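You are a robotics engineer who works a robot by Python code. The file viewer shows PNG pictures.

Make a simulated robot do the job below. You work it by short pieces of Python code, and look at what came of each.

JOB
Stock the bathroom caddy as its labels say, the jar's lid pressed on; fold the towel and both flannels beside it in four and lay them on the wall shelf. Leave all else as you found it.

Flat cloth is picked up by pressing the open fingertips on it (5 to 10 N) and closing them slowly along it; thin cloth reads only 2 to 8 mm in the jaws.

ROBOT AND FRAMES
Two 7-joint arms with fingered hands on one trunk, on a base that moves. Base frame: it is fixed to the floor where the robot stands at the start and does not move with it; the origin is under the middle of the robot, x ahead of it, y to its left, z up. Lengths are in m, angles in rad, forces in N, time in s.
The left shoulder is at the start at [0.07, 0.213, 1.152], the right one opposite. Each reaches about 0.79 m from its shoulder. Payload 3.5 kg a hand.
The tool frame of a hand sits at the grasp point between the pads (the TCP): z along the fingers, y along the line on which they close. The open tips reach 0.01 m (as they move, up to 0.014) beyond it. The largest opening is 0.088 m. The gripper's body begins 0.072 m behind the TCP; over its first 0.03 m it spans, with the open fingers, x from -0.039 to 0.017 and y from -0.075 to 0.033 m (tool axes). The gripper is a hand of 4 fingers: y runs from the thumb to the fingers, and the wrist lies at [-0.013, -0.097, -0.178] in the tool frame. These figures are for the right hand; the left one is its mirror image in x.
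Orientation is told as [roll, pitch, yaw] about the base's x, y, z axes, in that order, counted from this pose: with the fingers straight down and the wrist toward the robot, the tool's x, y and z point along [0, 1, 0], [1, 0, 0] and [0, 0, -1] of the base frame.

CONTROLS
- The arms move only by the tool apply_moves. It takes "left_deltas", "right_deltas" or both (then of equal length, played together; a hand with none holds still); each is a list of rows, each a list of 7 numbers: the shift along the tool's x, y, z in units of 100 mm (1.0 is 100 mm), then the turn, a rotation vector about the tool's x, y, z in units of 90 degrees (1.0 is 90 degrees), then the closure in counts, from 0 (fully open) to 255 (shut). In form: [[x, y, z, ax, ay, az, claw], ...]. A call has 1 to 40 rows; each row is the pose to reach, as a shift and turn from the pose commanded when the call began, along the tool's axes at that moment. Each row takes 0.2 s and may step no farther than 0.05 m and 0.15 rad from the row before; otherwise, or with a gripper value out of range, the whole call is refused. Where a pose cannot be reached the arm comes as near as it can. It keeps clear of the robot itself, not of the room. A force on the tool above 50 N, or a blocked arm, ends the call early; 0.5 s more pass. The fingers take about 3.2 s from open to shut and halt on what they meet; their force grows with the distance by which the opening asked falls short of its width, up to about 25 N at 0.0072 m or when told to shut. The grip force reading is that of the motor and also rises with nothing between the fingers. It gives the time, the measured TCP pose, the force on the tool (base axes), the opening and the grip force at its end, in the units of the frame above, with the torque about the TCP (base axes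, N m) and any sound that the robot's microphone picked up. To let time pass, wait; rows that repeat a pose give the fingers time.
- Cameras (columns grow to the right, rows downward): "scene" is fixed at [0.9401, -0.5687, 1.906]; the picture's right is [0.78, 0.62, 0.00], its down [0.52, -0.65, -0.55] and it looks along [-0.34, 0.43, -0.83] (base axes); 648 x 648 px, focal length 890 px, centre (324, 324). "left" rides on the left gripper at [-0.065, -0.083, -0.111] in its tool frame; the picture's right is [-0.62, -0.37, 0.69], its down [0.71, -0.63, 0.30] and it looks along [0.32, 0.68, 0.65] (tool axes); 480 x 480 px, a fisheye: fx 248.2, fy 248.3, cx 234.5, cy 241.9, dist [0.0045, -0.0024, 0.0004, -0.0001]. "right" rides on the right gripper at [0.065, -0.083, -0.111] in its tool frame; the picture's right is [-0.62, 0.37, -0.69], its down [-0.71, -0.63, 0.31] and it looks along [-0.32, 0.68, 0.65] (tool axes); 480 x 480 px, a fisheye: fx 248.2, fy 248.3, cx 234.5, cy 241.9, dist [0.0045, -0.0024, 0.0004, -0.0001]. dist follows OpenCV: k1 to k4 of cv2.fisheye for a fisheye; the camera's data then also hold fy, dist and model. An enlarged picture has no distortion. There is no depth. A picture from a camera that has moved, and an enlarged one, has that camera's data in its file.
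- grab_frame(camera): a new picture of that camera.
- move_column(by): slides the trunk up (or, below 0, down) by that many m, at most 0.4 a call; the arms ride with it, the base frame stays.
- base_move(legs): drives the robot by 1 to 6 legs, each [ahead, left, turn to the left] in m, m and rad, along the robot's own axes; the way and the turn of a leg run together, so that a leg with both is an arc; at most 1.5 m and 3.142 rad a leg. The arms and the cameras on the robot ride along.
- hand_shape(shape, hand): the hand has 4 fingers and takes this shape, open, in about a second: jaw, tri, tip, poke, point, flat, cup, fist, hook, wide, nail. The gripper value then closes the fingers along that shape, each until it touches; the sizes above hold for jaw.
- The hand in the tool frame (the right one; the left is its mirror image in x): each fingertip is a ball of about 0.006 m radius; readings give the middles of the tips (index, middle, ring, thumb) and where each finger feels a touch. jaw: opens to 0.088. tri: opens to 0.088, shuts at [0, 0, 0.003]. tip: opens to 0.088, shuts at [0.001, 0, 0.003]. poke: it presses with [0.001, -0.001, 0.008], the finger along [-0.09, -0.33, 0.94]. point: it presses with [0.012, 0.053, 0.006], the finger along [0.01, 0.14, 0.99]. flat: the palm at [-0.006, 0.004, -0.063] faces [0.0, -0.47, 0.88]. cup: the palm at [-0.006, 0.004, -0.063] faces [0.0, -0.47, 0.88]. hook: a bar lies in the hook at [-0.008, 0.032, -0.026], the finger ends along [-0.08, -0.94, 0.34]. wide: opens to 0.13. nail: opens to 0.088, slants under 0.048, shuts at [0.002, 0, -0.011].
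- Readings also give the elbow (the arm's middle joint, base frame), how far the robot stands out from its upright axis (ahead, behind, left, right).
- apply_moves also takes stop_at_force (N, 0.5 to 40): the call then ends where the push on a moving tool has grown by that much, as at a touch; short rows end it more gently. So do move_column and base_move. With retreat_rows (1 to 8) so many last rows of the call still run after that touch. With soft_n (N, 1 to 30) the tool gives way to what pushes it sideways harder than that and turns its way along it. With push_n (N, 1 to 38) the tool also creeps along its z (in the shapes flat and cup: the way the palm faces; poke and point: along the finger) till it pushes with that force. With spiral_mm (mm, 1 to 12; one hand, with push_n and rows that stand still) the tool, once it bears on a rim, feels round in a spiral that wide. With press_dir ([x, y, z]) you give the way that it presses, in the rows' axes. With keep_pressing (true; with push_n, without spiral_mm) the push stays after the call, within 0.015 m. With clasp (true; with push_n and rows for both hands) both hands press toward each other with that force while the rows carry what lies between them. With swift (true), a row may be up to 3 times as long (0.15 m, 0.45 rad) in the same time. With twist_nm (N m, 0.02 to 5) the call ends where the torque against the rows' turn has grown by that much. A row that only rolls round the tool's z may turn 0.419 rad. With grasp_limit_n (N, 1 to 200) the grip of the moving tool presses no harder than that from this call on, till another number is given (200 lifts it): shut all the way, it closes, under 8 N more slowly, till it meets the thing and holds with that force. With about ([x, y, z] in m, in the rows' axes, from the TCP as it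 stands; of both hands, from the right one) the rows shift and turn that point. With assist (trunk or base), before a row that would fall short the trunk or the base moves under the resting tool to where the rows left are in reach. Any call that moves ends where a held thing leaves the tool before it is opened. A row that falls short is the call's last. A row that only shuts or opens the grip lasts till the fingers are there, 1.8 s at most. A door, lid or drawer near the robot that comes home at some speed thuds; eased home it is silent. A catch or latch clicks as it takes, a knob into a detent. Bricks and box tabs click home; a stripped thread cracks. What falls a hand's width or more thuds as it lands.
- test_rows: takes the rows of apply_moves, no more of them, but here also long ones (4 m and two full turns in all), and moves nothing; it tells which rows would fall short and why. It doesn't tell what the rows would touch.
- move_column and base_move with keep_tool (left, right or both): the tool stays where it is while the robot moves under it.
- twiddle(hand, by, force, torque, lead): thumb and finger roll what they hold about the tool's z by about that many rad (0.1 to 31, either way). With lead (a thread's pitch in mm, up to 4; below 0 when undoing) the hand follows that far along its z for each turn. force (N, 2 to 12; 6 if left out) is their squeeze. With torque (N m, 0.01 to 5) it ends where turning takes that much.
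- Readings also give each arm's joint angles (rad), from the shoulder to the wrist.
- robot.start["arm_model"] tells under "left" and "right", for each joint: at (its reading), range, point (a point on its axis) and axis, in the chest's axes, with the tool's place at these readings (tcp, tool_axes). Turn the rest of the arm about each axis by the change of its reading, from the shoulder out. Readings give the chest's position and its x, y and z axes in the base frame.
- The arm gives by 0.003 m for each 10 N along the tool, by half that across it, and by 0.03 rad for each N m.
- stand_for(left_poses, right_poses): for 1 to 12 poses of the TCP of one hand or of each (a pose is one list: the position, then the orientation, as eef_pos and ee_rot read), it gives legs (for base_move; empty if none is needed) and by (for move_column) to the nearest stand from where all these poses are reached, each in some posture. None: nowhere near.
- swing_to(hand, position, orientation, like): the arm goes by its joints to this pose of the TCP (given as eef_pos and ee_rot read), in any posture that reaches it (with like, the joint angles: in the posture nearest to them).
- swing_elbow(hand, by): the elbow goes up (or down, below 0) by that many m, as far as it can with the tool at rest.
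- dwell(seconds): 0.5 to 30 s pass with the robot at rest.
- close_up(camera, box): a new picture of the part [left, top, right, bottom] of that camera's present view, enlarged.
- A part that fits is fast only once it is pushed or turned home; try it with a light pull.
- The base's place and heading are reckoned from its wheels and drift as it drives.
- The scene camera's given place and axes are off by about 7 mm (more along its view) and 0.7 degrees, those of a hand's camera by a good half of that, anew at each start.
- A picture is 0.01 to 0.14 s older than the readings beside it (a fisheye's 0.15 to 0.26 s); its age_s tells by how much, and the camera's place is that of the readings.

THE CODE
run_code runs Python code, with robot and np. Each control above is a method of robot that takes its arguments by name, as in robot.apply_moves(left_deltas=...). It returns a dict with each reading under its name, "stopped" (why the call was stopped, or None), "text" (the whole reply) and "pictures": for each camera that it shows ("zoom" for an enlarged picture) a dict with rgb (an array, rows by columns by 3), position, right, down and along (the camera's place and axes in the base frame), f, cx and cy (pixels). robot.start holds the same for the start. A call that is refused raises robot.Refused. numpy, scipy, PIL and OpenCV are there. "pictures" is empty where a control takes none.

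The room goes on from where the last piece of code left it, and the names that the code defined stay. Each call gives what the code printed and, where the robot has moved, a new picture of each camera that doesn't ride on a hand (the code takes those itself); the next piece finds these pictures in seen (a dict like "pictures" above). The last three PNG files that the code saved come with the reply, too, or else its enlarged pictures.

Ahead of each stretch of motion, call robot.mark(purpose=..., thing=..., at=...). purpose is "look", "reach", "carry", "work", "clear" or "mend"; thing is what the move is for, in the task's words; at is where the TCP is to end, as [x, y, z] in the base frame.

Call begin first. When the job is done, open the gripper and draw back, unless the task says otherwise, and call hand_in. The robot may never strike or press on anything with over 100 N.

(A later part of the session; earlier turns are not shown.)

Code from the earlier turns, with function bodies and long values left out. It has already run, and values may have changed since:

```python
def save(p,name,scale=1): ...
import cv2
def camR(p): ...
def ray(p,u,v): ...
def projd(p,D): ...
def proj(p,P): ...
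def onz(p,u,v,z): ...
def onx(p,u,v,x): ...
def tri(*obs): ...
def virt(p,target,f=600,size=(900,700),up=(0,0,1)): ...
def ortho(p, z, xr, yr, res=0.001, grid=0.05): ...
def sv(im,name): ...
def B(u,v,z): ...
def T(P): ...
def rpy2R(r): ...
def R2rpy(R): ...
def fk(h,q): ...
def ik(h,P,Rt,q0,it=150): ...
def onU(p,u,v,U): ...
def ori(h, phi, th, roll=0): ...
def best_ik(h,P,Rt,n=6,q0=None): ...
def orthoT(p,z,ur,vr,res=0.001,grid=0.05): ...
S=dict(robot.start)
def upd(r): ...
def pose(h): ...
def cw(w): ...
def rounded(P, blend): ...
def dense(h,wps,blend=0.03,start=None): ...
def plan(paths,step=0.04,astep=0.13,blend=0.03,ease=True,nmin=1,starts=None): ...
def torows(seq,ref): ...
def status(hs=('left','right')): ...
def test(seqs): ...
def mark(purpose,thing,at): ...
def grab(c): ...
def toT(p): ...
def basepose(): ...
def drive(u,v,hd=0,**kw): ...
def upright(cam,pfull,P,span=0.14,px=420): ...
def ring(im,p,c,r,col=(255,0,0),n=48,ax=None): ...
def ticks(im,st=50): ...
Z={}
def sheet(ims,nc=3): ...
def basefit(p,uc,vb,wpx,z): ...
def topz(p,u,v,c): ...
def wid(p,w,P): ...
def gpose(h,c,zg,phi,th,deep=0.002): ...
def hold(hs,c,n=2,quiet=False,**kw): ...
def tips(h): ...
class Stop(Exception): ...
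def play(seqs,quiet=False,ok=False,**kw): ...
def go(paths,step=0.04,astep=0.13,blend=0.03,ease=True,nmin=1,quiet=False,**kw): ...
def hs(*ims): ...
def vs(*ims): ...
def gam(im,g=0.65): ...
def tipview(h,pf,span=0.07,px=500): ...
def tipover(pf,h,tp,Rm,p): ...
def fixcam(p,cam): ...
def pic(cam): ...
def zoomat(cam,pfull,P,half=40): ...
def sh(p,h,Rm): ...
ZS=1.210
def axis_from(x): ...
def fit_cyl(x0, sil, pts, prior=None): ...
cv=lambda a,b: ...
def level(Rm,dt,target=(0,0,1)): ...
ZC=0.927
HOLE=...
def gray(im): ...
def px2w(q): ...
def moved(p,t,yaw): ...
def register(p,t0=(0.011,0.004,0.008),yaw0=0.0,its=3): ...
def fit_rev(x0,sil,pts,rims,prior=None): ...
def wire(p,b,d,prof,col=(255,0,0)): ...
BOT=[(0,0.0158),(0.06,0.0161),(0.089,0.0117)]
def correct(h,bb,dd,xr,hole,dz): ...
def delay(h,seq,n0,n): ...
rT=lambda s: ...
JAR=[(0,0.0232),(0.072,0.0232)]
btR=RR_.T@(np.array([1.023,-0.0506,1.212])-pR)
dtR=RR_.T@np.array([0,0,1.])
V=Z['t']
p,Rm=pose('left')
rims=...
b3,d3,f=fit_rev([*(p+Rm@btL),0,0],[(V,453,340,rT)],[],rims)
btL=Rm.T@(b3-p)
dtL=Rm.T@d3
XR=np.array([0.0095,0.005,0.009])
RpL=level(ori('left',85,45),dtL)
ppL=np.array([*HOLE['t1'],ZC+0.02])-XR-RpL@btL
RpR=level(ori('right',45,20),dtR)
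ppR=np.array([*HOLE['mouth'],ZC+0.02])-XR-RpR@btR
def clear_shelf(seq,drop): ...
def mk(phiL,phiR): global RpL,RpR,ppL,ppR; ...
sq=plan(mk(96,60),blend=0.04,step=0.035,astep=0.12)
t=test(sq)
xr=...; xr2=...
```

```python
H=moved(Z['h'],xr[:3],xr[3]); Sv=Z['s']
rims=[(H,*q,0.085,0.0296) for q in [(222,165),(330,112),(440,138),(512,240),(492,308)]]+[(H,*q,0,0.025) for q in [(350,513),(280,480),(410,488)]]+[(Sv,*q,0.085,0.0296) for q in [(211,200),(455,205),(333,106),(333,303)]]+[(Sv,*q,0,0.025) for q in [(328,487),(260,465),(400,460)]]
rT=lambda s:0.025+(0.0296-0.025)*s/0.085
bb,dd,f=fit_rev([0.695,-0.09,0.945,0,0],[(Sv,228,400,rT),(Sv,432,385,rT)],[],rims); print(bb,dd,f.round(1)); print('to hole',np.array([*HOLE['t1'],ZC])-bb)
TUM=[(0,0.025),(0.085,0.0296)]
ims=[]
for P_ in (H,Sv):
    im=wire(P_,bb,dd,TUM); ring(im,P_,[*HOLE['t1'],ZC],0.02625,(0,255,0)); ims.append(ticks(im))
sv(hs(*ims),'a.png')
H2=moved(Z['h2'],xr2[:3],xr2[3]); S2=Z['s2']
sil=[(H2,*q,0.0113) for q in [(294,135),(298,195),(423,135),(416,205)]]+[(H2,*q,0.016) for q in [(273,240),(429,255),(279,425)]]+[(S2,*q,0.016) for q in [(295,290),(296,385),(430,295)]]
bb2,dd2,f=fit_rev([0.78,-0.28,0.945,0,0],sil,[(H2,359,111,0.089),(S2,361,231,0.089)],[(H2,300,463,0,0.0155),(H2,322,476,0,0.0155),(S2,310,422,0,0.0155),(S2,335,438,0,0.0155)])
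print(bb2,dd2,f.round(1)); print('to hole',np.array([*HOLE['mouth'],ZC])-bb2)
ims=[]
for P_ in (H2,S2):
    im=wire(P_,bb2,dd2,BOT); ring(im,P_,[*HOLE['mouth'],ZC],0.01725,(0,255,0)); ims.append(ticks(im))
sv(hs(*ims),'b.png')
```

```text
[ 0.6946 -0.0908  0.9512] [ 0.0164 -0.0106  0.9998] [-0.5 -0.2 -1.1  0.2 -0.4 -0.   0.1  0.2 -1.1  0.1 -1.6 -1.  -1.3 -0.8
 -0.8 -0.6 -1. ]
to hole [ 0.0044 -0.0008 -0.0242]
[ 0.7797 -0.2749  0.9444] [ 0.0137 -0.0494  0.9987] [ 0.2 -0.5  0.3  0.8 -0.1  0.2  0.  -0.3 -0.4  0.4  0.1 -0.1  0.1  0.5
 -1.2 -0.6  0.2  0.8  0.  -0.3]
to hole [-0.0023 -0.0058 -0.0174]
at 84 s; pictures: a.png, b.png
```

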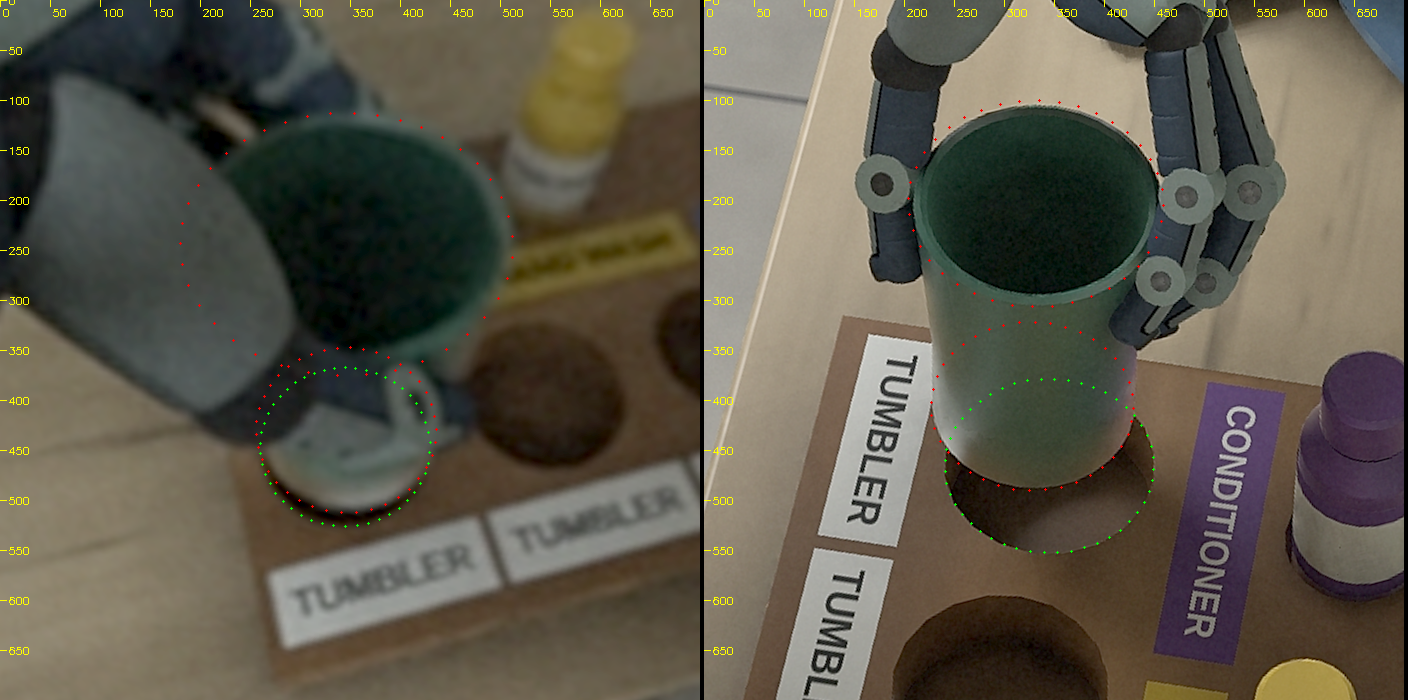

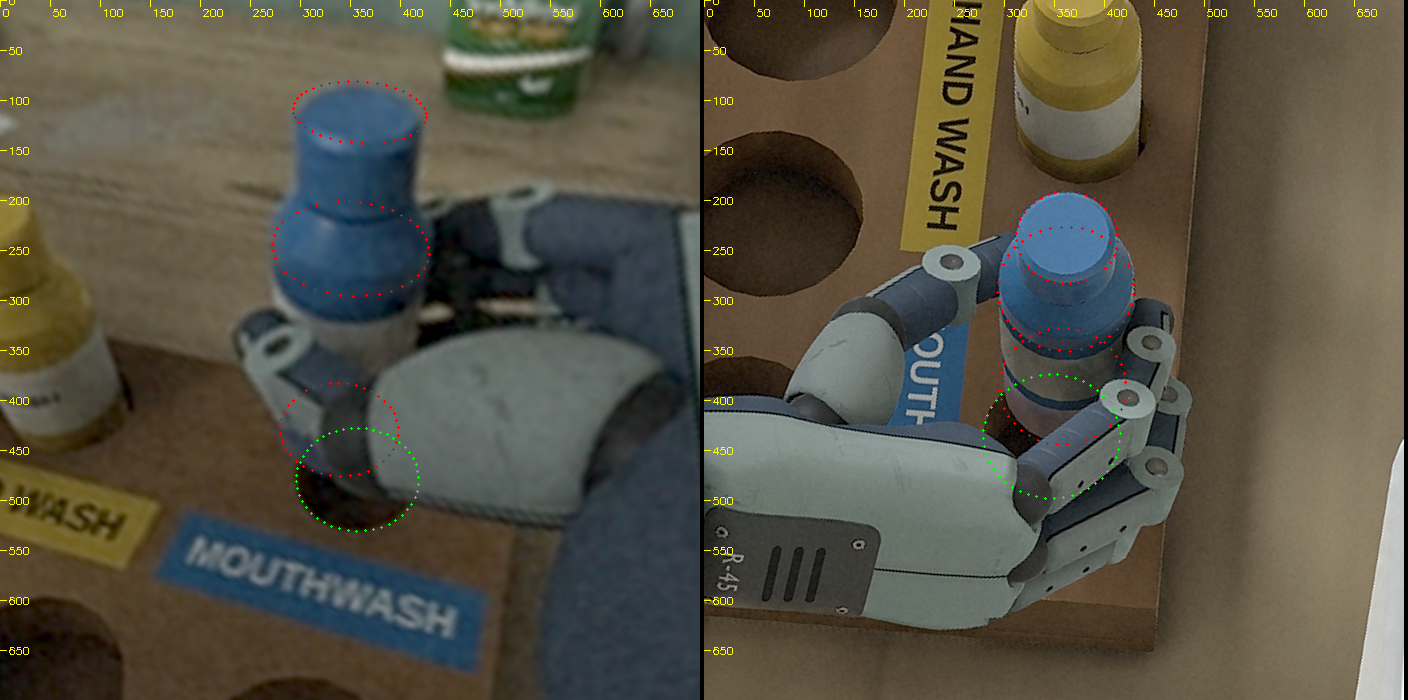

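```python
pn,Rn,bl,dl=correct('left',bb,dd,xr,HOLE['t1'],0.006); pn2,Rn2,bl2,dl2=correct('right',bb2,dd2,xr2,HOLE['mouth'],0.006); print(pn,bl,dl,pn2,bl2,dl2)
go({'left':[(pn,Rn)],'right':[(pn2,Rn2)]},step=0.01,nmin=2,quiet=True)
r=go({'left':[(pn-[0,0,0.025],Rn)],'right':[(pn2-[0,0,0.020],Rn2)]},step=0.004,stop_at_force=4)
s8=pic('scene'); sv(gam(upright('scene',s8,[0.74,-0.19,0.955],0.3,900)['rgb']),'a.png')
```

```text
[ 0.6868 -0.1032  0.9927] [0.0528 0.0016 0.0455] [-0.6668  0.0004 -0.7453] [ 0.7638 -0.2882  0.9725] [-0.0421 -0.0038  0.0177] [ 0.9255  0.0375 -0.377 ]
left joints allow a turn about the tool's z of: [3.491, 0.0]|right joints allow a turn about the tool's z of: [3.491, -3.316]
left joints allow a turn about the tool's z of: [3.491, -0.175]|right joints allow a turn about the tool's z of: [4.189, -3.316]
left p [ 0.6867 -0.1034  0.9679] z [-0.07 -0.67 -0.74] y [ 0.99 -0.1   0.  ] w 0.0458 gf 13.9 F [ 1.7 -1.9  2.5] q [ 1.43  0.86  0.95  2.35 -0.12  0.74 -0.82]
right p [ 0.7634 -0.2884  0.9524] z [ 0.47  0.8  -0.38] y [ 0.87 -0.5   0.04] w 0.023 gf 14.0 F [-1.2 -1.2 -2.4] q [ 1.28  0.92  0.49  2.07 -1.26  0.5  -0.87]
at 87 s; pictures: scene, a.png
```

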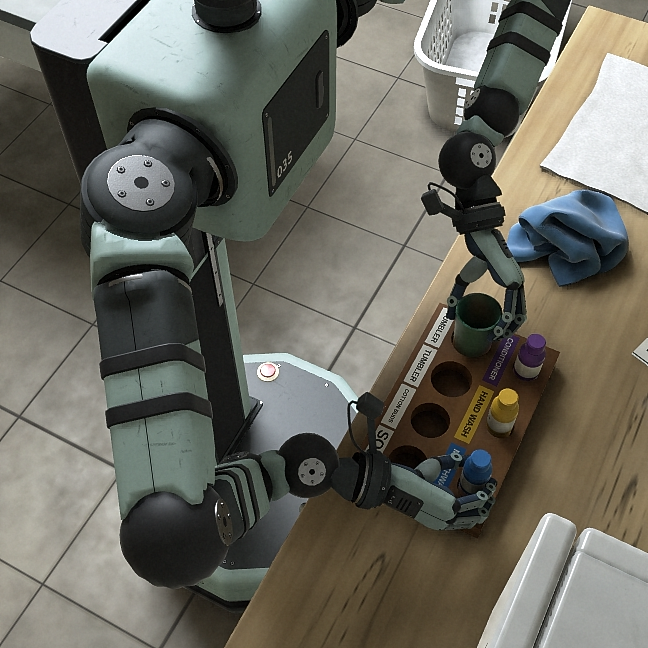

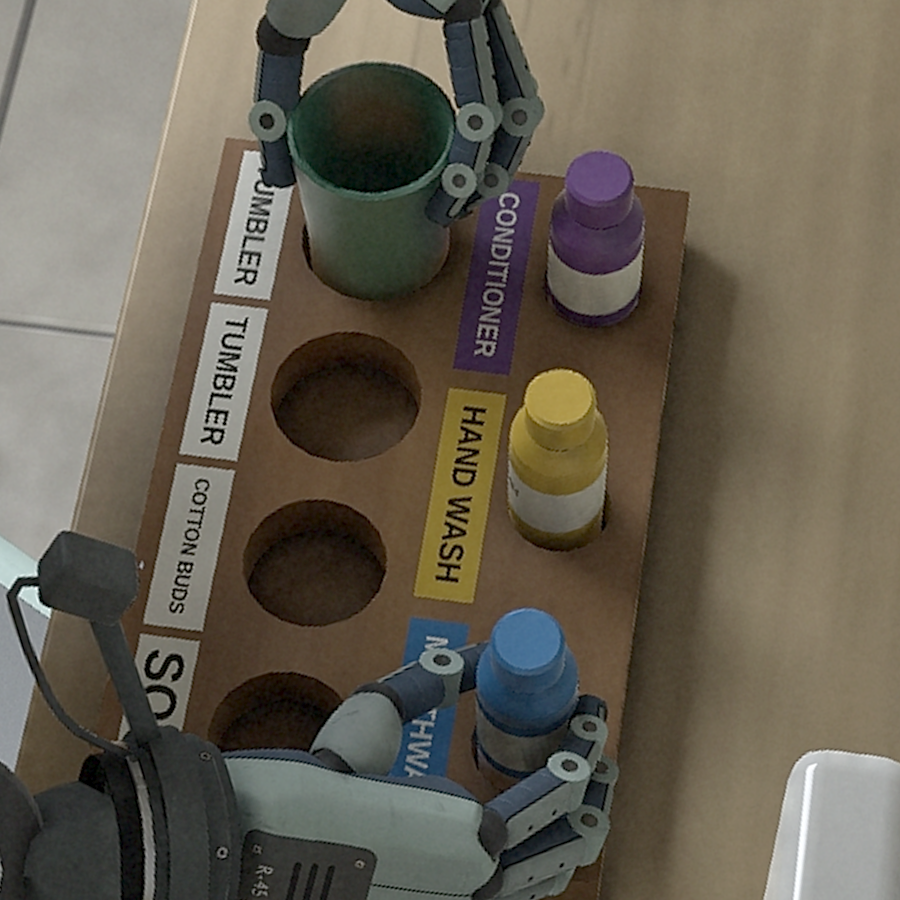

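```python
p,Rm=pose('left'); p2,Rm2=pose('right'); mark('clear','tumbler and mouthwash bottle',(0.76,-0.42,1.08))
hold(['left','right'],{'left':cw(0.068),'right':cw(0.05)},1,quiet=True)
a2=Rm2[:,2].copy(); a2[2]=0; a2/=np.linalg.norm(a2)
jb=np.array([1.084,0.2535,1.2085]); gl,Rl,al=gpose('left',jb,jb[2]+0.060,25,38,0.002)
sl=plan({'left':[(p-Rm[:,2]*0.05,),((0.80,0.08,1.10),ori('left',65,42)),((0.88,0.23,1.28),ori('left',33,40),cw(0.07)),(gl-Rl[:,2]*0.06,Rl)]},blend=0.04)['left']
sr=plan({'right':[(p2-a2*0.04+[0,0,0.02],),((0.77,-0.41,1.07),ori('right',50,30))]},step=0.025)['right']
sq={'left':sl,'right':delay('right',sr,0,len(sl))}; t=test(sq)
if 'every row' in t['text']:
    mark('reach','cotton bud jar',gl); play(sq)
    l8=pic('left'); ZJ=upright('left',l8,[jb[0],jb[1],1.25],0.13,800)
    s8=pic('scene')
    sv(hs(ticks(wire(ZJ,jb,np.array([0,0,1.]),JAR)),gam(upright('scene',s8,[0.74,-0.19,0.955],0.3,700)['rgb'])),'a.png')
    test(plan({'left':[(gl,Rl)]}))
```

```text
19 rows: every row is in reach
left fingertips at the last pose, as now bent (base frame): [[0.988, 0.499, 1.307], [0.98, 0.501, 1.296], [0.969, 0.505, 1.287], [0.964, 0.421, 1.304]]
right fingertips at the last pose, as now bent (base frame): [[0.863, -0.271, 1.072], [0.859, -0.278, 1.059], [0.855, -0.285, 1.049], [0.806, -0.243, 1.069]]
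left joints allow a turn about the tool's z of: [1.92, -0.349]|right joints allow a turn about the tool's z of: [3.491, -1.92]
left p [1.0417 0.2728 1.3062] z [ 0.72 -0.33 -0.61] y [0.42 0.91 0.  ] w 0.071 gf 0.1 F [ 2.5 -0.1  2.3] q [2.18 0.74 1.13 1.07 0.91 0.22 0.16]
right p [ 0.7702 -0.411   1.0692] z [ 0.56  0.67 -0.5 ] y [ 0.76 -0.64 -0.  ] w 0.0499 gf 0.0 F [-1.2 -1.1 -2.2] q [ 2.08  1.84  0.66  2.38  0.08  0.5  -0.56]
2 rows: every row is in reach
left fingertips at the last pose, as now bent (base frame): [[1.035, 0.488, 1.269], [1.026, 0.491, 1.259], [1.016, 0.493, 1.25], [1.011, 0.409, 1.266]]
at 93 s; pictures: scene, a.png
```

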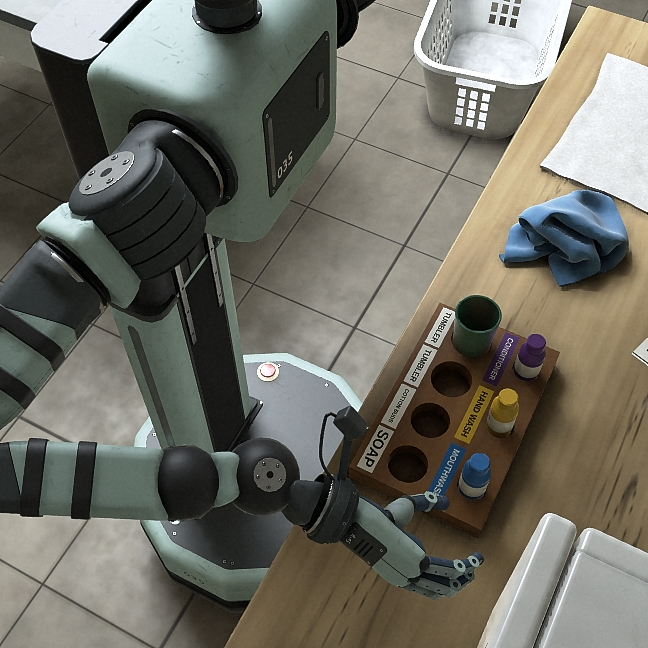

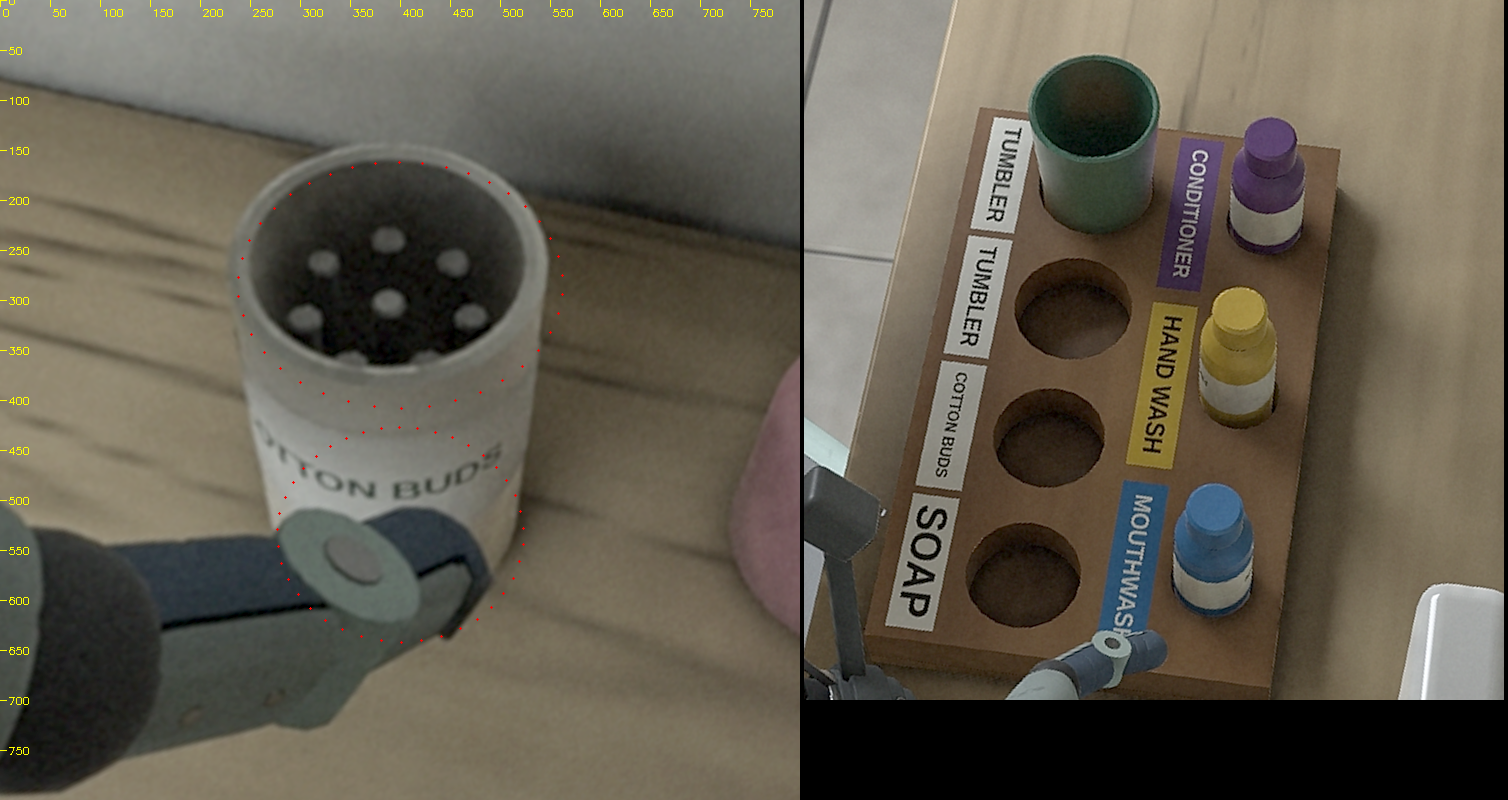

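```python
rims=[(ZJ,*q,0.072,0.0229) for q in [(232,262),(547,258),(390,143),(388,378),(280,178),(502,178)]]
bj,_,f=fit_rev([1.09,0.25,1.21,0,0],[(ZJ,272,520,0.0225),(ZJ,519,515,0.0225)],[],rims,prior=lambda b,d:[d[0],d[1],(b[2]-1.2085)*0.3]); print('jar',bj,f.round(1))
zz=upright('scene',s8,[0.778,-0.19,0.955],0.24,1000); im=gam(zz['rgb'])
for k in ('cond','hand','mouth'): ring(im,zz,[*HOLE[k],ZC+0.067],0.0113); ring(im,zz,[*HOLE[k],ZC],0.01725,(0,255,0))
sv(im,'b.png')
gl,Rl,al=gpose('left',bj,bj[2]+0.060,25,38,0.001)
go({'left':[(gl-Rl[:,2]*0.03,Rl),(gl,Rl,cw(0.063))]},step=0.02,blend=0.01,quiet=True)
r=hold('left',255,2,grasp_limit_n=14); print(r['left_fingertips'],r.get('left_touch'))
pL,RL_=pose('left'); btL=RL_.T@(bj-pL); dtL=RL_.T@np.array([0,0,1.])
mark('carry','cotton bud jar',(0.69,-0.23,0.98))
if S['left_grip_width']>0.03:
    r=go({'left':[(pL+[-0.008,0,0.018],)]},step=0.007); print(r['left_fingertips'],r.get('left_touch'))
l8=pic('left'); p,Rm=pose('left'); Z['t']=upright('left',l8,p-[0,0,0.02],0.13,800)
sv(ticks(wire(Z['t'],p+Rm@btL,Rm@dtL,JAR)),'a.png')
```

```text
jar [1.0869 0.2557 1.2094] [ 0.4  1.   0.  -0.5  0.  -0.4 -0.  -0.2  0.   0.   0.3]
left joints allow a turn about the tool's z of: [1.571, -0.175]
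left p [1.0875 0.2552 1.2695] z [ 0.71 -0.33 -0.62] y [0.42 0.91 0.  ] w 0.0358 gf 9.8 F [2.5 0.7 2.6] q [2.04 0.58 1.11 0.82 0.79 0.16 0.14]
[[-0.005, 0.0211, 0.0031], [0.009, 0.024, 0.0031], [0.0232, 0.0224, 0.0002], [-0.0011, -0.0257, 0.0031]] [[-0.004, 0.019, 0.0017], [0.0098, 0.0198, 0.0023], [0.0217, 0.019, 0.0012], [-0.0003, -0.0234, 0.0007]]
left joints allow a turn about the tool's z of: [1.745, -0.175]
left p [1.0792 0.2554 1.2866] z [ 0.71 -0.33 -0.62] y [0.42 0.91 0.  ] w 0.0362 gf 10.4 F [2.8 0.3 1.8] q [2.08 0.6  1.11 0.85 0.83 0.16 0.14]
[[-0.005, 0.0211, 0.0031], [0.009, 0.024, 0.0031], [0.0232, 0.0224, 0.0002], [0.0001, -0.0275, 0.002]] [[-0.0041, 0.0177, 0.0018], [0.0101, 0.0199, 0.0027], [0.0222, 0.019, 0.0015], [0.0005, -0.023, 0.0019]]
at 99 s; pictures: scene, b.png, a.png
```

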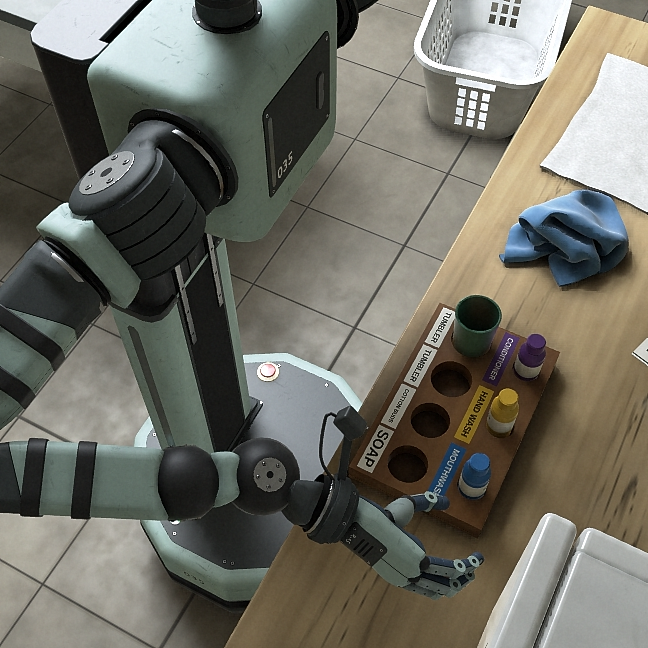

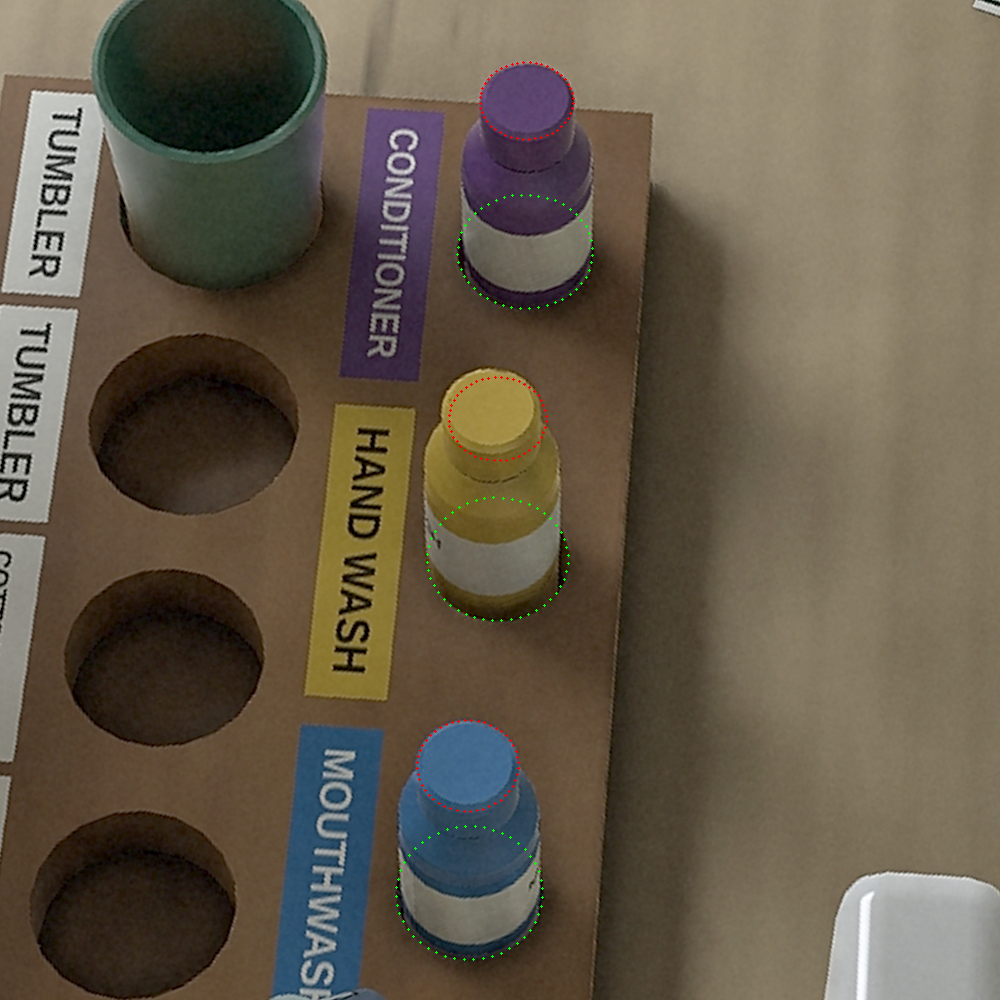

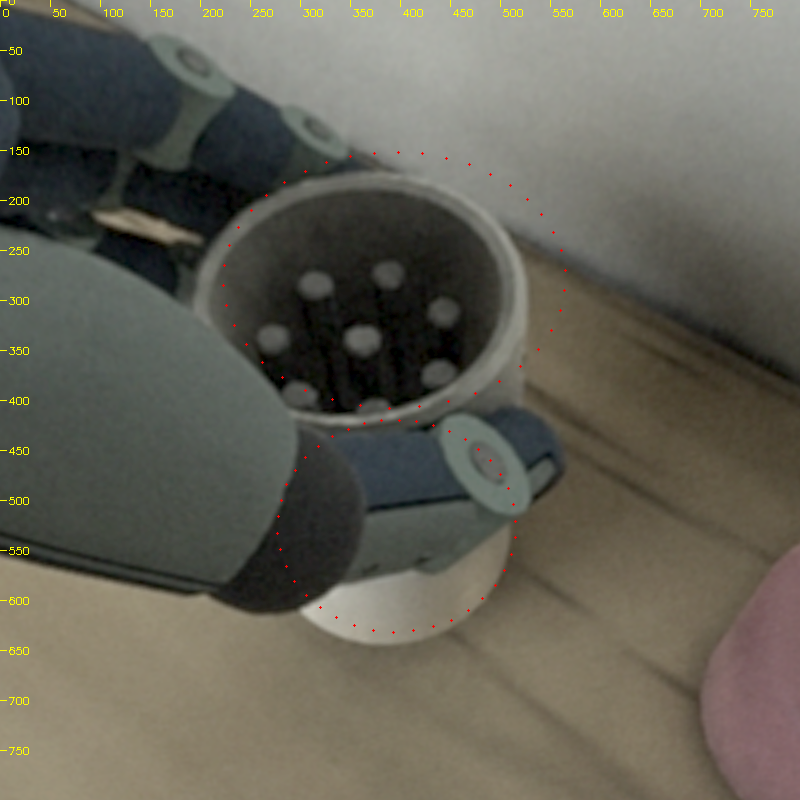

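```python
V=Z['t']; p,Rm=pose('left')
rims=[(V,*q,0.072,0.0229) for q in [(192,305),(250,205),(365,170),(475,205),(528,295),(490,385),(365,429)]]+[(V,*q,0,0.0222) for q in [(385,644),(310,618),(470,615),(510,550)]]
b3,d3,f=fit_rev([*(p+Rm@btL),0,0],[(V,523,390,0.0228)],[],rims); btL=Rm.T@(b3-p); dtL=Rm.T@d3; print(btL,dtL,d3,f.round(1))
XR=np.array([0.0096,0.003,0.0095])
RpL=level(ori('left',92,40),dtL); ppL=np.array([*HOLE['jar'],ZC+0.02])-XR-RpL@btL
pth={'left':[((0.87,0.22,1.30),ori('left',40,40)),((0.81,0.02,1.14),ori('left',75,40)),((0.705,-0.19,1.085),RpL),(ppL+[0,0,0.03],),(ppL,)]}
sq=plan(pth,blend=0.035,step=0.035,astep=0.12); t=test(plan({'left':pth['left']+[(ppL-[0,0,0.036],)]},blend=0.035,step=0.035,astep=0.12))
print(clear_shelf(sq['left'],0.062),np.array([q[0] for q in sq['left']])[-10:])
```

```text
[ 0.0494 -0.0027  0.0348] [-0.7549  0.0265 -0.6553] [-0.0352  0.0456  0.9983] [ 0.1 -0.3  0.4  0.2 -0.6 -0.3  0.6 -0.4 -0.2  0.4 -0.2  0.5]
27 rows: every row is in reach
left fingertips at the last pose, as now bent (base frame): [[0.741, -0.102, 0.964], [0.743, -0.092, 0.953], [0.741, -0.081, 0.945], [0.693, -0.105, 0.959]]
0.015640647767043436 [[ 0.7756 -0.0488  1.122 ]
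 [ 0.7612 -0.0776  1.1144]
 [ 0.7468 -0.1064  1.1069]
 [ 0.7324 -0.1351  1.0994]
 [ 0.7181 -0.1638  1.0917]
 [ 0.7056 -0.1908  1.0777]
 [ 0.6971 -0.2126  1.0546]
 [ 0.6912 -0.2293  1.0269]
 [ 0.69   -0.2327  1.0076]
 [ 0.69   -0.2327  0.9977]]
at 99 s; pictures: scene
```

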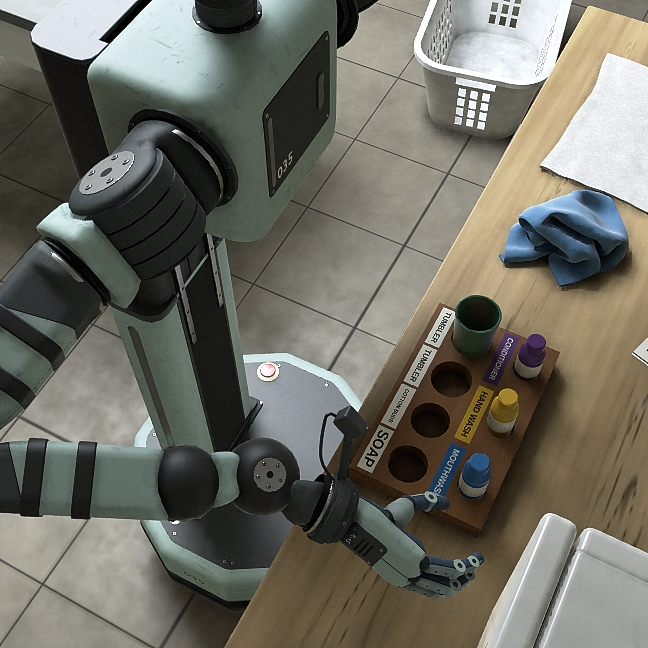

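```python
mark('carry','cotton bud jar',ppL); play(sq)
l8=pic('left'); s8=pic('scene'); r8=pic('right')
Z['h']=upright('left',l8,[0.69,-0.227,0.97],0.16,700); Z['s']=upright('scene',s8,[0.70,-0.223,0.975],0.16,700)
sv(hs(*[ticks(gam(Z[k]['rgb'])) for k in('h','s')]),'a.png'); xr=register(l8)
sv(hs(cv2.resize(gam(l8['rgb']),None,fx=1.5,fy=1.5),cv2.resize(gam(r8['rgb']),None,fx=1.5,fy=1.5)),'b.png')
```

```text
left joints allow a turn about the tool's z of: [0.0, 0.0]
left p [ 0.6884 -0.2319  0.9975] z [-0.01 -0.75 -0.66] y [ 1.   -0.03  0.02] w 0.0336 gf 9.9 F [ 2.3 -2.   3.2] q [ 1.53  0.32  0.96  2.22 -0.11  1.04 -0.37]
registered 89 [ 0.0102  0.0038  0.0094 -0.0032] med res 0.05
at 105 s; pictures: scene, a.png, b.png
```

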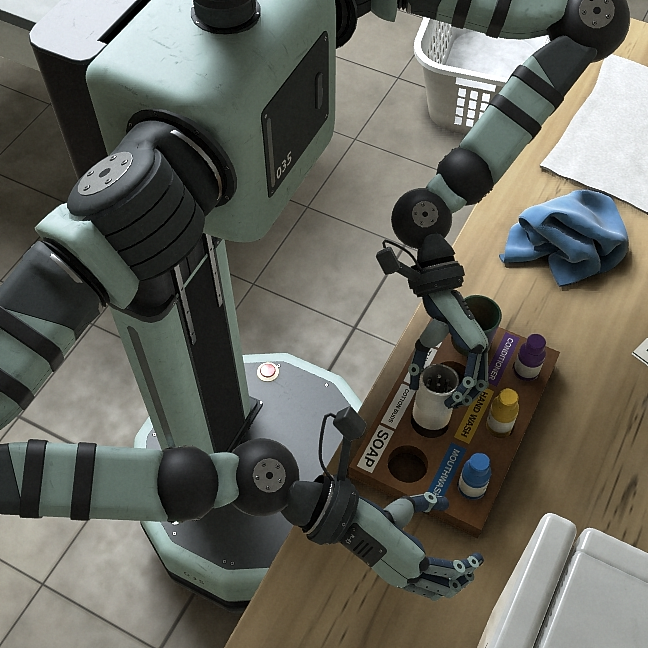

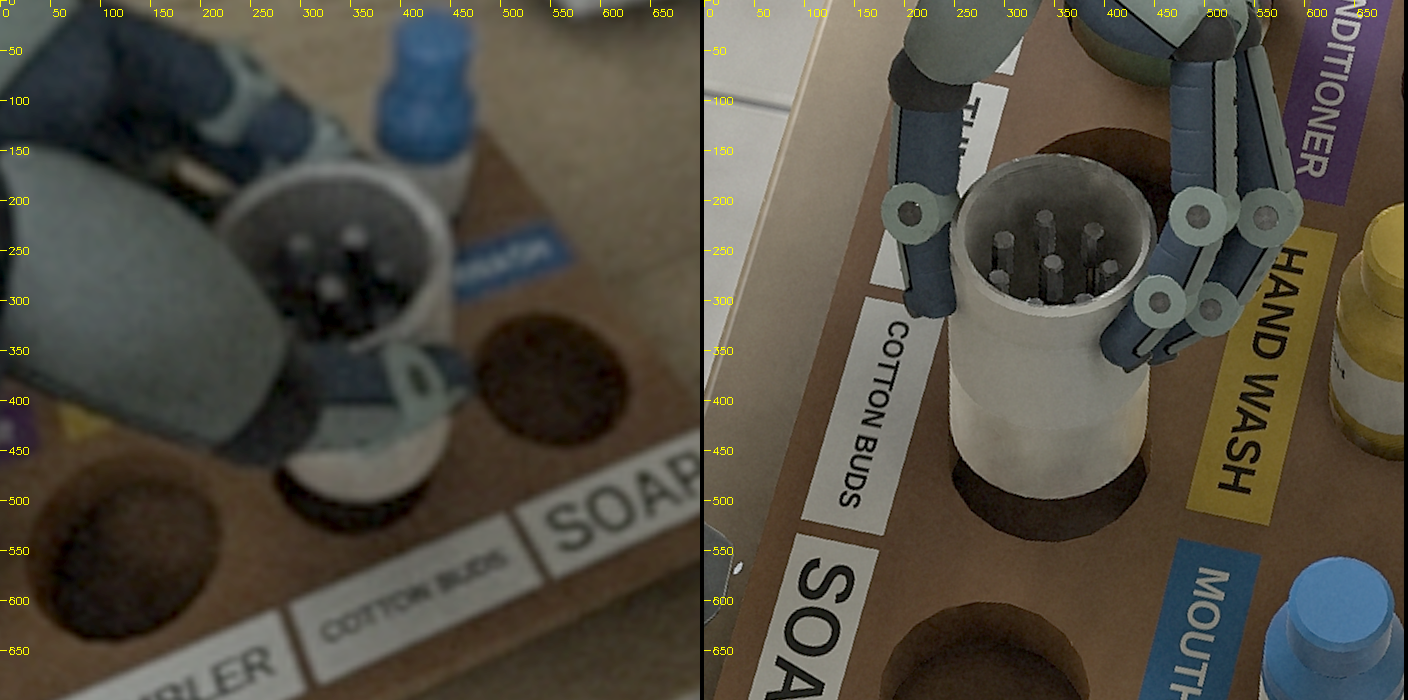

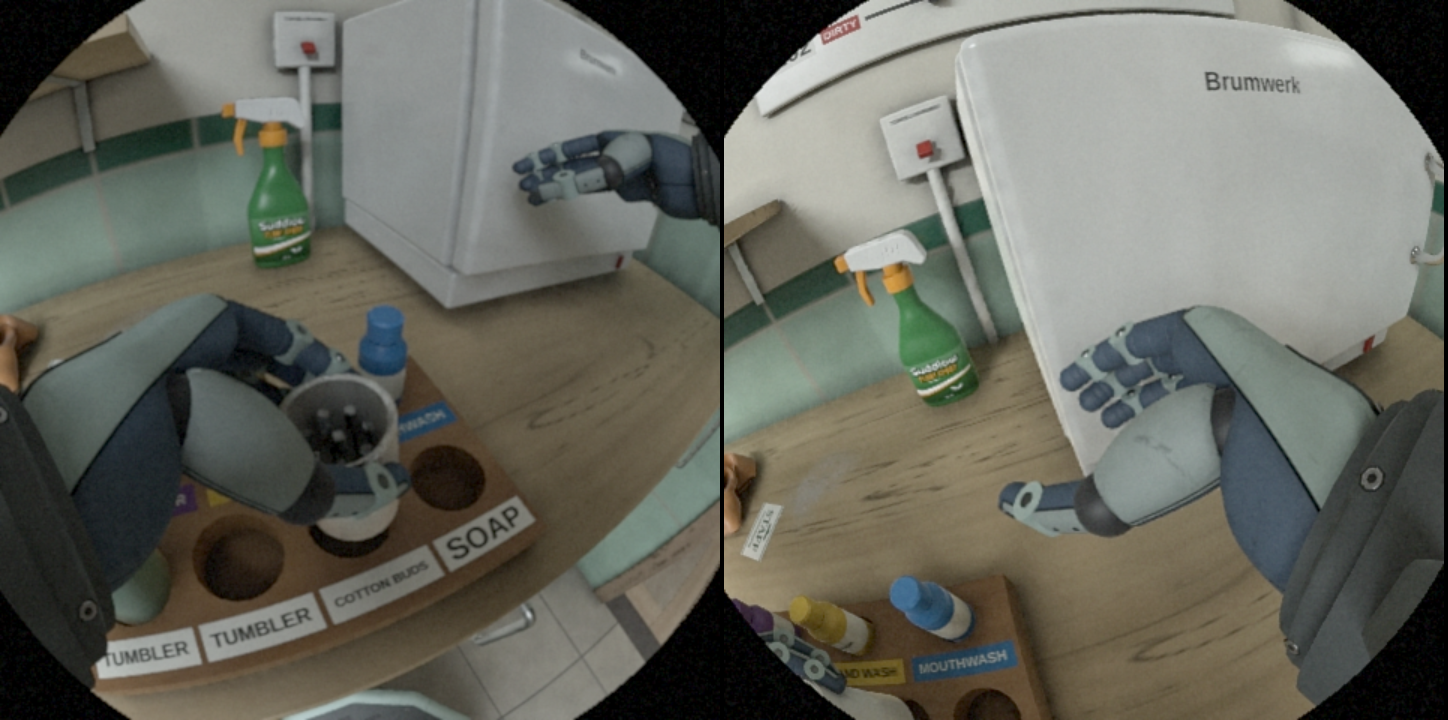

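```python
H=moved(Z['h'],xr[:3],xr[3]); Sv=Z['s']
rims=[(H,*q,0.072,0.0227) for q in [(217,225),(260,178),(335,159),(415,182),(451,250),(420,320)]]+[(H,*q,0,0.0222) for q in [(360,503),(300,482),(420,480),(448,440)]]+[(Sv,*q,0.072,0.0227) for q in [(248,232),(451,240),(350,153),(348,317)]]+[(Sv,*q,0,0.0222) for q in [(342,499),(275,472),(415,472)]]
bb,dd,f=fit_rev([0.695,-0.22,0.945,0,0],[(Sv,245,400,0.0226),(Sv,444,400,0.0226)],[],rims); print(bb,dd,f.round(1)); print('to hole',np.array([*HOLE['jar'],ZC])-bb)
JAR=[(0,0.0222),(0.072,0.0227)]
ims=[]
for P_ in (H,Sv):
    im=wire(P_,bb,dd,JAR); ring(im,P_,[*HOLE['jar'],ZC],0.02425,(0,255,0)); ims.append(ticks(im))
sv(hs(*ims),'a.png')
pn,Rn,bl,dl=correct('left',bb,dd,xr,HOLE['jar'],0.006); print(pn,bl,dl)
test(plan({'left':[(pn,Rn),(pn-[0,0,0.024],)]},step=0.01))
zr=upright('right',r8,[0.765,-0.24,0.95],0.2,800); sv(ticks(gam(zr['rgb'])),'b.png')
```

```text
[ 0.6983 -0.2258  0.9462] [0.0051 0.1087 0.9941] [-0.2  1.2 -0.3  0.5  0.2  0.1  0.   0.4  0.5  0.7  0.6  1.4 -0.3 -0.2
  0.1 -0.2  0.1 -0.7  0.4]
to hole [ 0.0005  0.0022 -0.0192]
[ 0.6885 -0.2363  0.9837] [ 0.0473 -0.0018  0.0381] [-0.6784  0.0261 -0.7342]
6 rows: every row is in reach
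left fingertips at the last pose, as now bent (base frame): [[0.741, -0.107, 0.961], [0.744, -0.096, 0.952], [0.742, -0.084, 0.945], [0.696, -0.109, 0.957]]
at 105 s; pictures: scene, a.png, b.png
```

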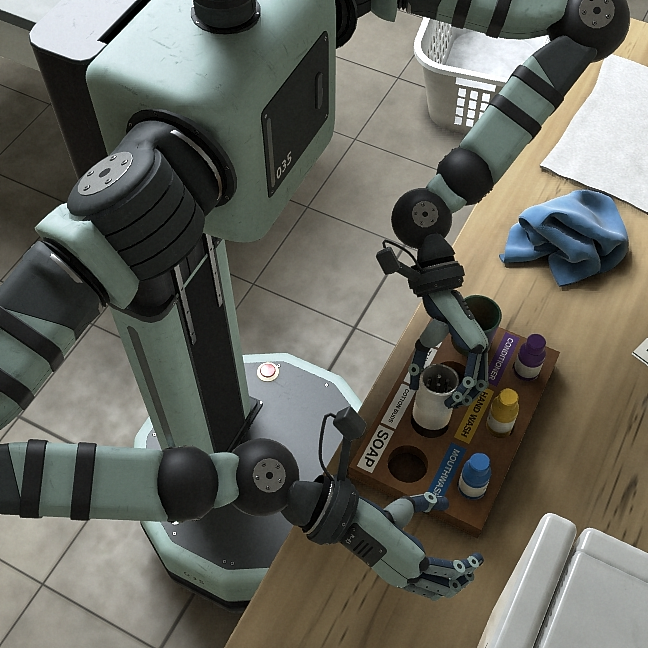

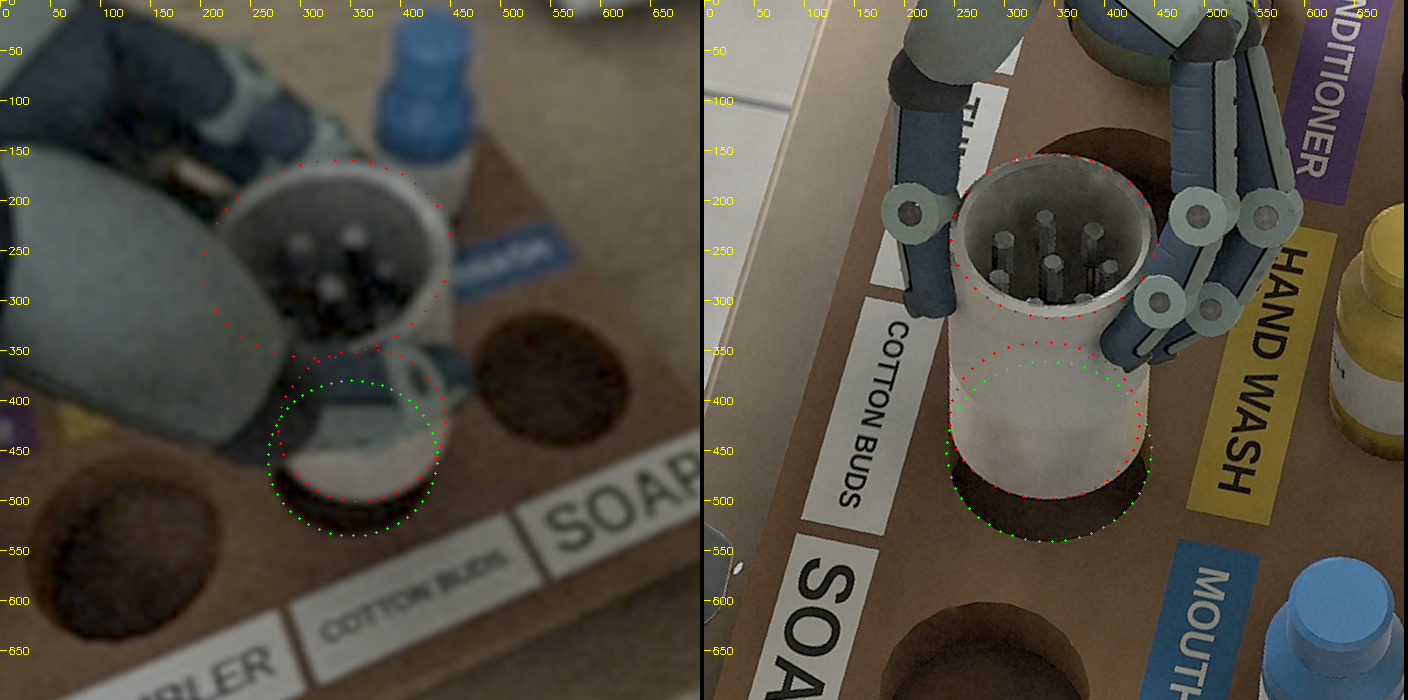

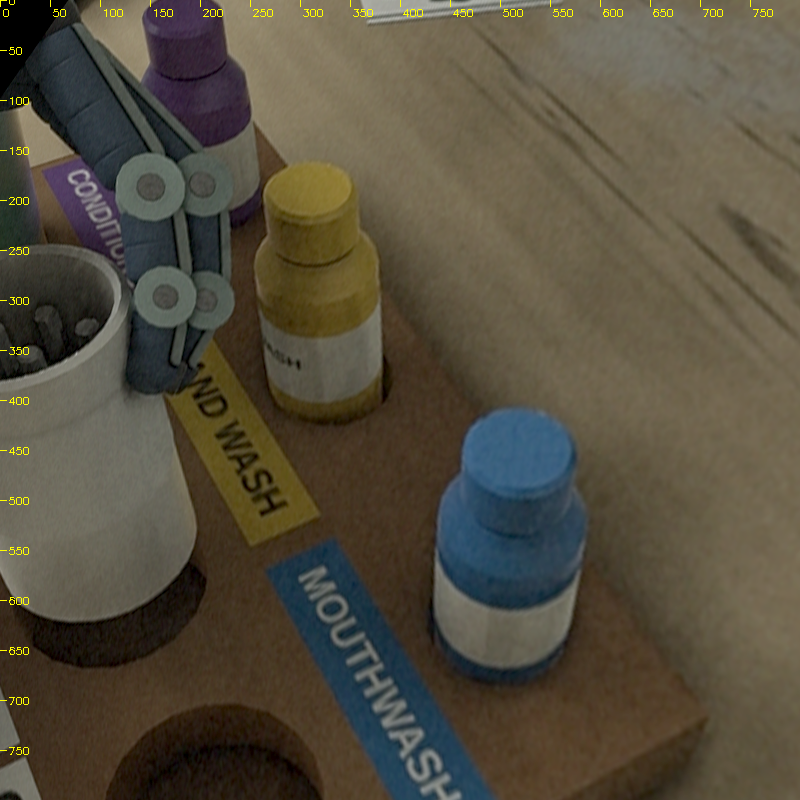

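```python
go({'left':[(pn,Rn)]},step=0.01,nmin=2,quiet=True)
r=go({'left':[(pn-[0,0,0.025],Rn)]},step=0.004,stop_at_force=4)
s8=pic('scene'); sv(gam(upright('scene',s8,[0.72,-0.19,0.955],0.24,900)['rgb']),'a.png')
```

```text
left joints allow a turn about the tool's z of: [0.0, 0.0]
left joints allow a turn about the tool's z of: [0.0, 0.0]
left p [ 0.6897 -0.236   0.9583] z [-0.01 -0.68 -0.73] y [ 1.   -0.04  0.02] w 0.0346 gf 9.8 F [ 1.9 -1.6  2.7] q [ 1.5   0.23  0.96  2.12  0.08  1.06 -0.25]
at 109 s; pictures: scene, a.png
```

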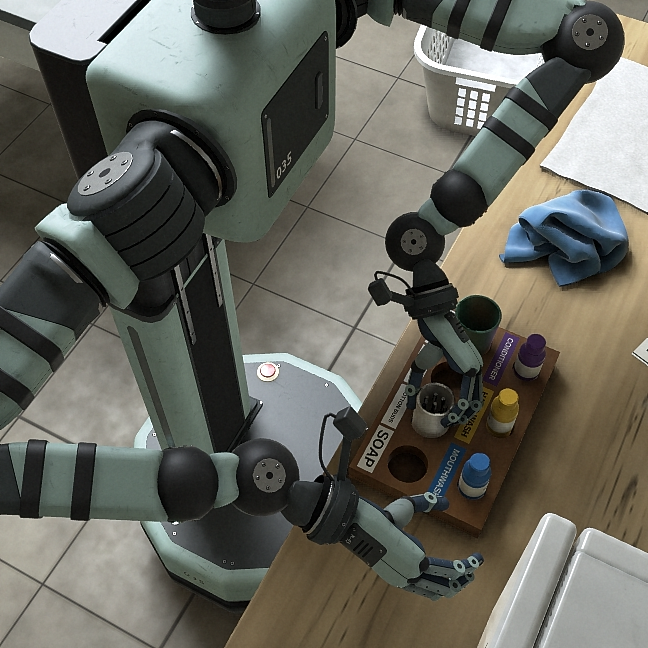

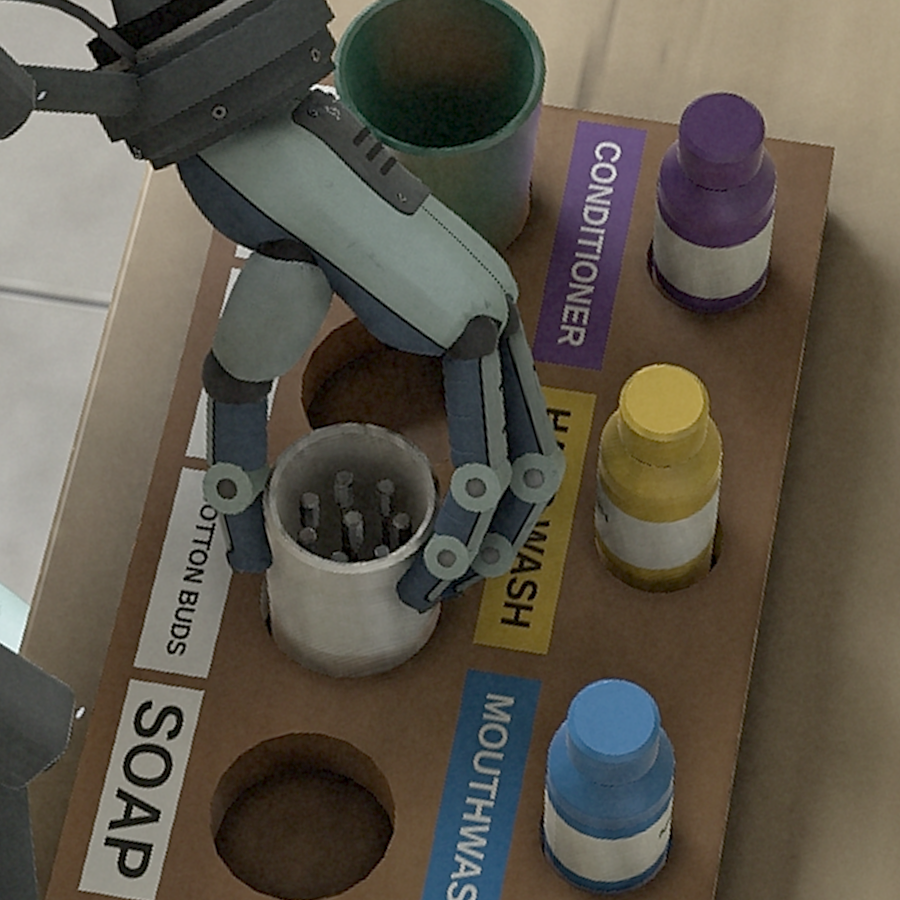

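```python
p,Rm=pose('left'); mark('clear','cotton bud jar',(0.70,-0.19,1.05))
hold('left',cw(0.058),1,quiet=True)
tb=np.array([1.093,0.044,1.208]); gl,Rl,al=gpose('left',tb,tb[2]+0.073,40,43,0.003)
sq=plan({'left':[(p-Rm[:,2]*0.035+[0,0,0.025],),((0.76,-0.09,1.11),ori('left',80,45),cw(0.07)),((0.885,0.06,1.28),ori('left',48,43),cw(0.08)),(gl-Rl[:,2]*0.065,Rl)]},blend=0.035); t=test(sq)
if 'every row' in t['text']:
    mark('reach','second tumbler',gl); play(sq)
    TUM=[(0,0.0246),(0.085,0.029)]
    l8=pic('left'); V=Z['t']=upright('left',l8,[tb[0],tb[1],1.255],0.14,800); s8=pic('scene')
    sv(hs(ticks(wire(V,tb,np.array([0,0,1.]),TUM)),gam(upright('scene',s8,[0.74,-0.19,0.955],0.3,700)['rgb'])),'a.png')
    test(plan({'left':[(gl,Rl)]}))
```

```text
19 rows: every row is in reach
left fingertips at the last pose, as now bent (base frame): [[1.047, 0.294, 1.33], [1.039, 0.299, 1.32], [1.029, 0.305, 1.311], [1.009, 0.235, 1.326]]
left joints allow a turn about the tool's z of: [1.92, -0.175]
left p [1.0573 0.0711 1.3281] z [ 0.56 -0.47 -0.68] y [0.65 0.76 0.01] w 0.0781 gf 0.1 F [ 2.7 -0.5  2.1] q [2.18 0.37 1.19 0.96 0.99 0.09 0.2 ]
2 rows: every row is in reach
left fingertips at the last pose, as now bent (base frame): [[1.095, 0.282, 1.282], [1.086, 0.286, 1.272], [1.076, 0.293, 1.264], [1.047, 0.204, 1.28]]
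at 115 s; pictures: scene, a.png
```

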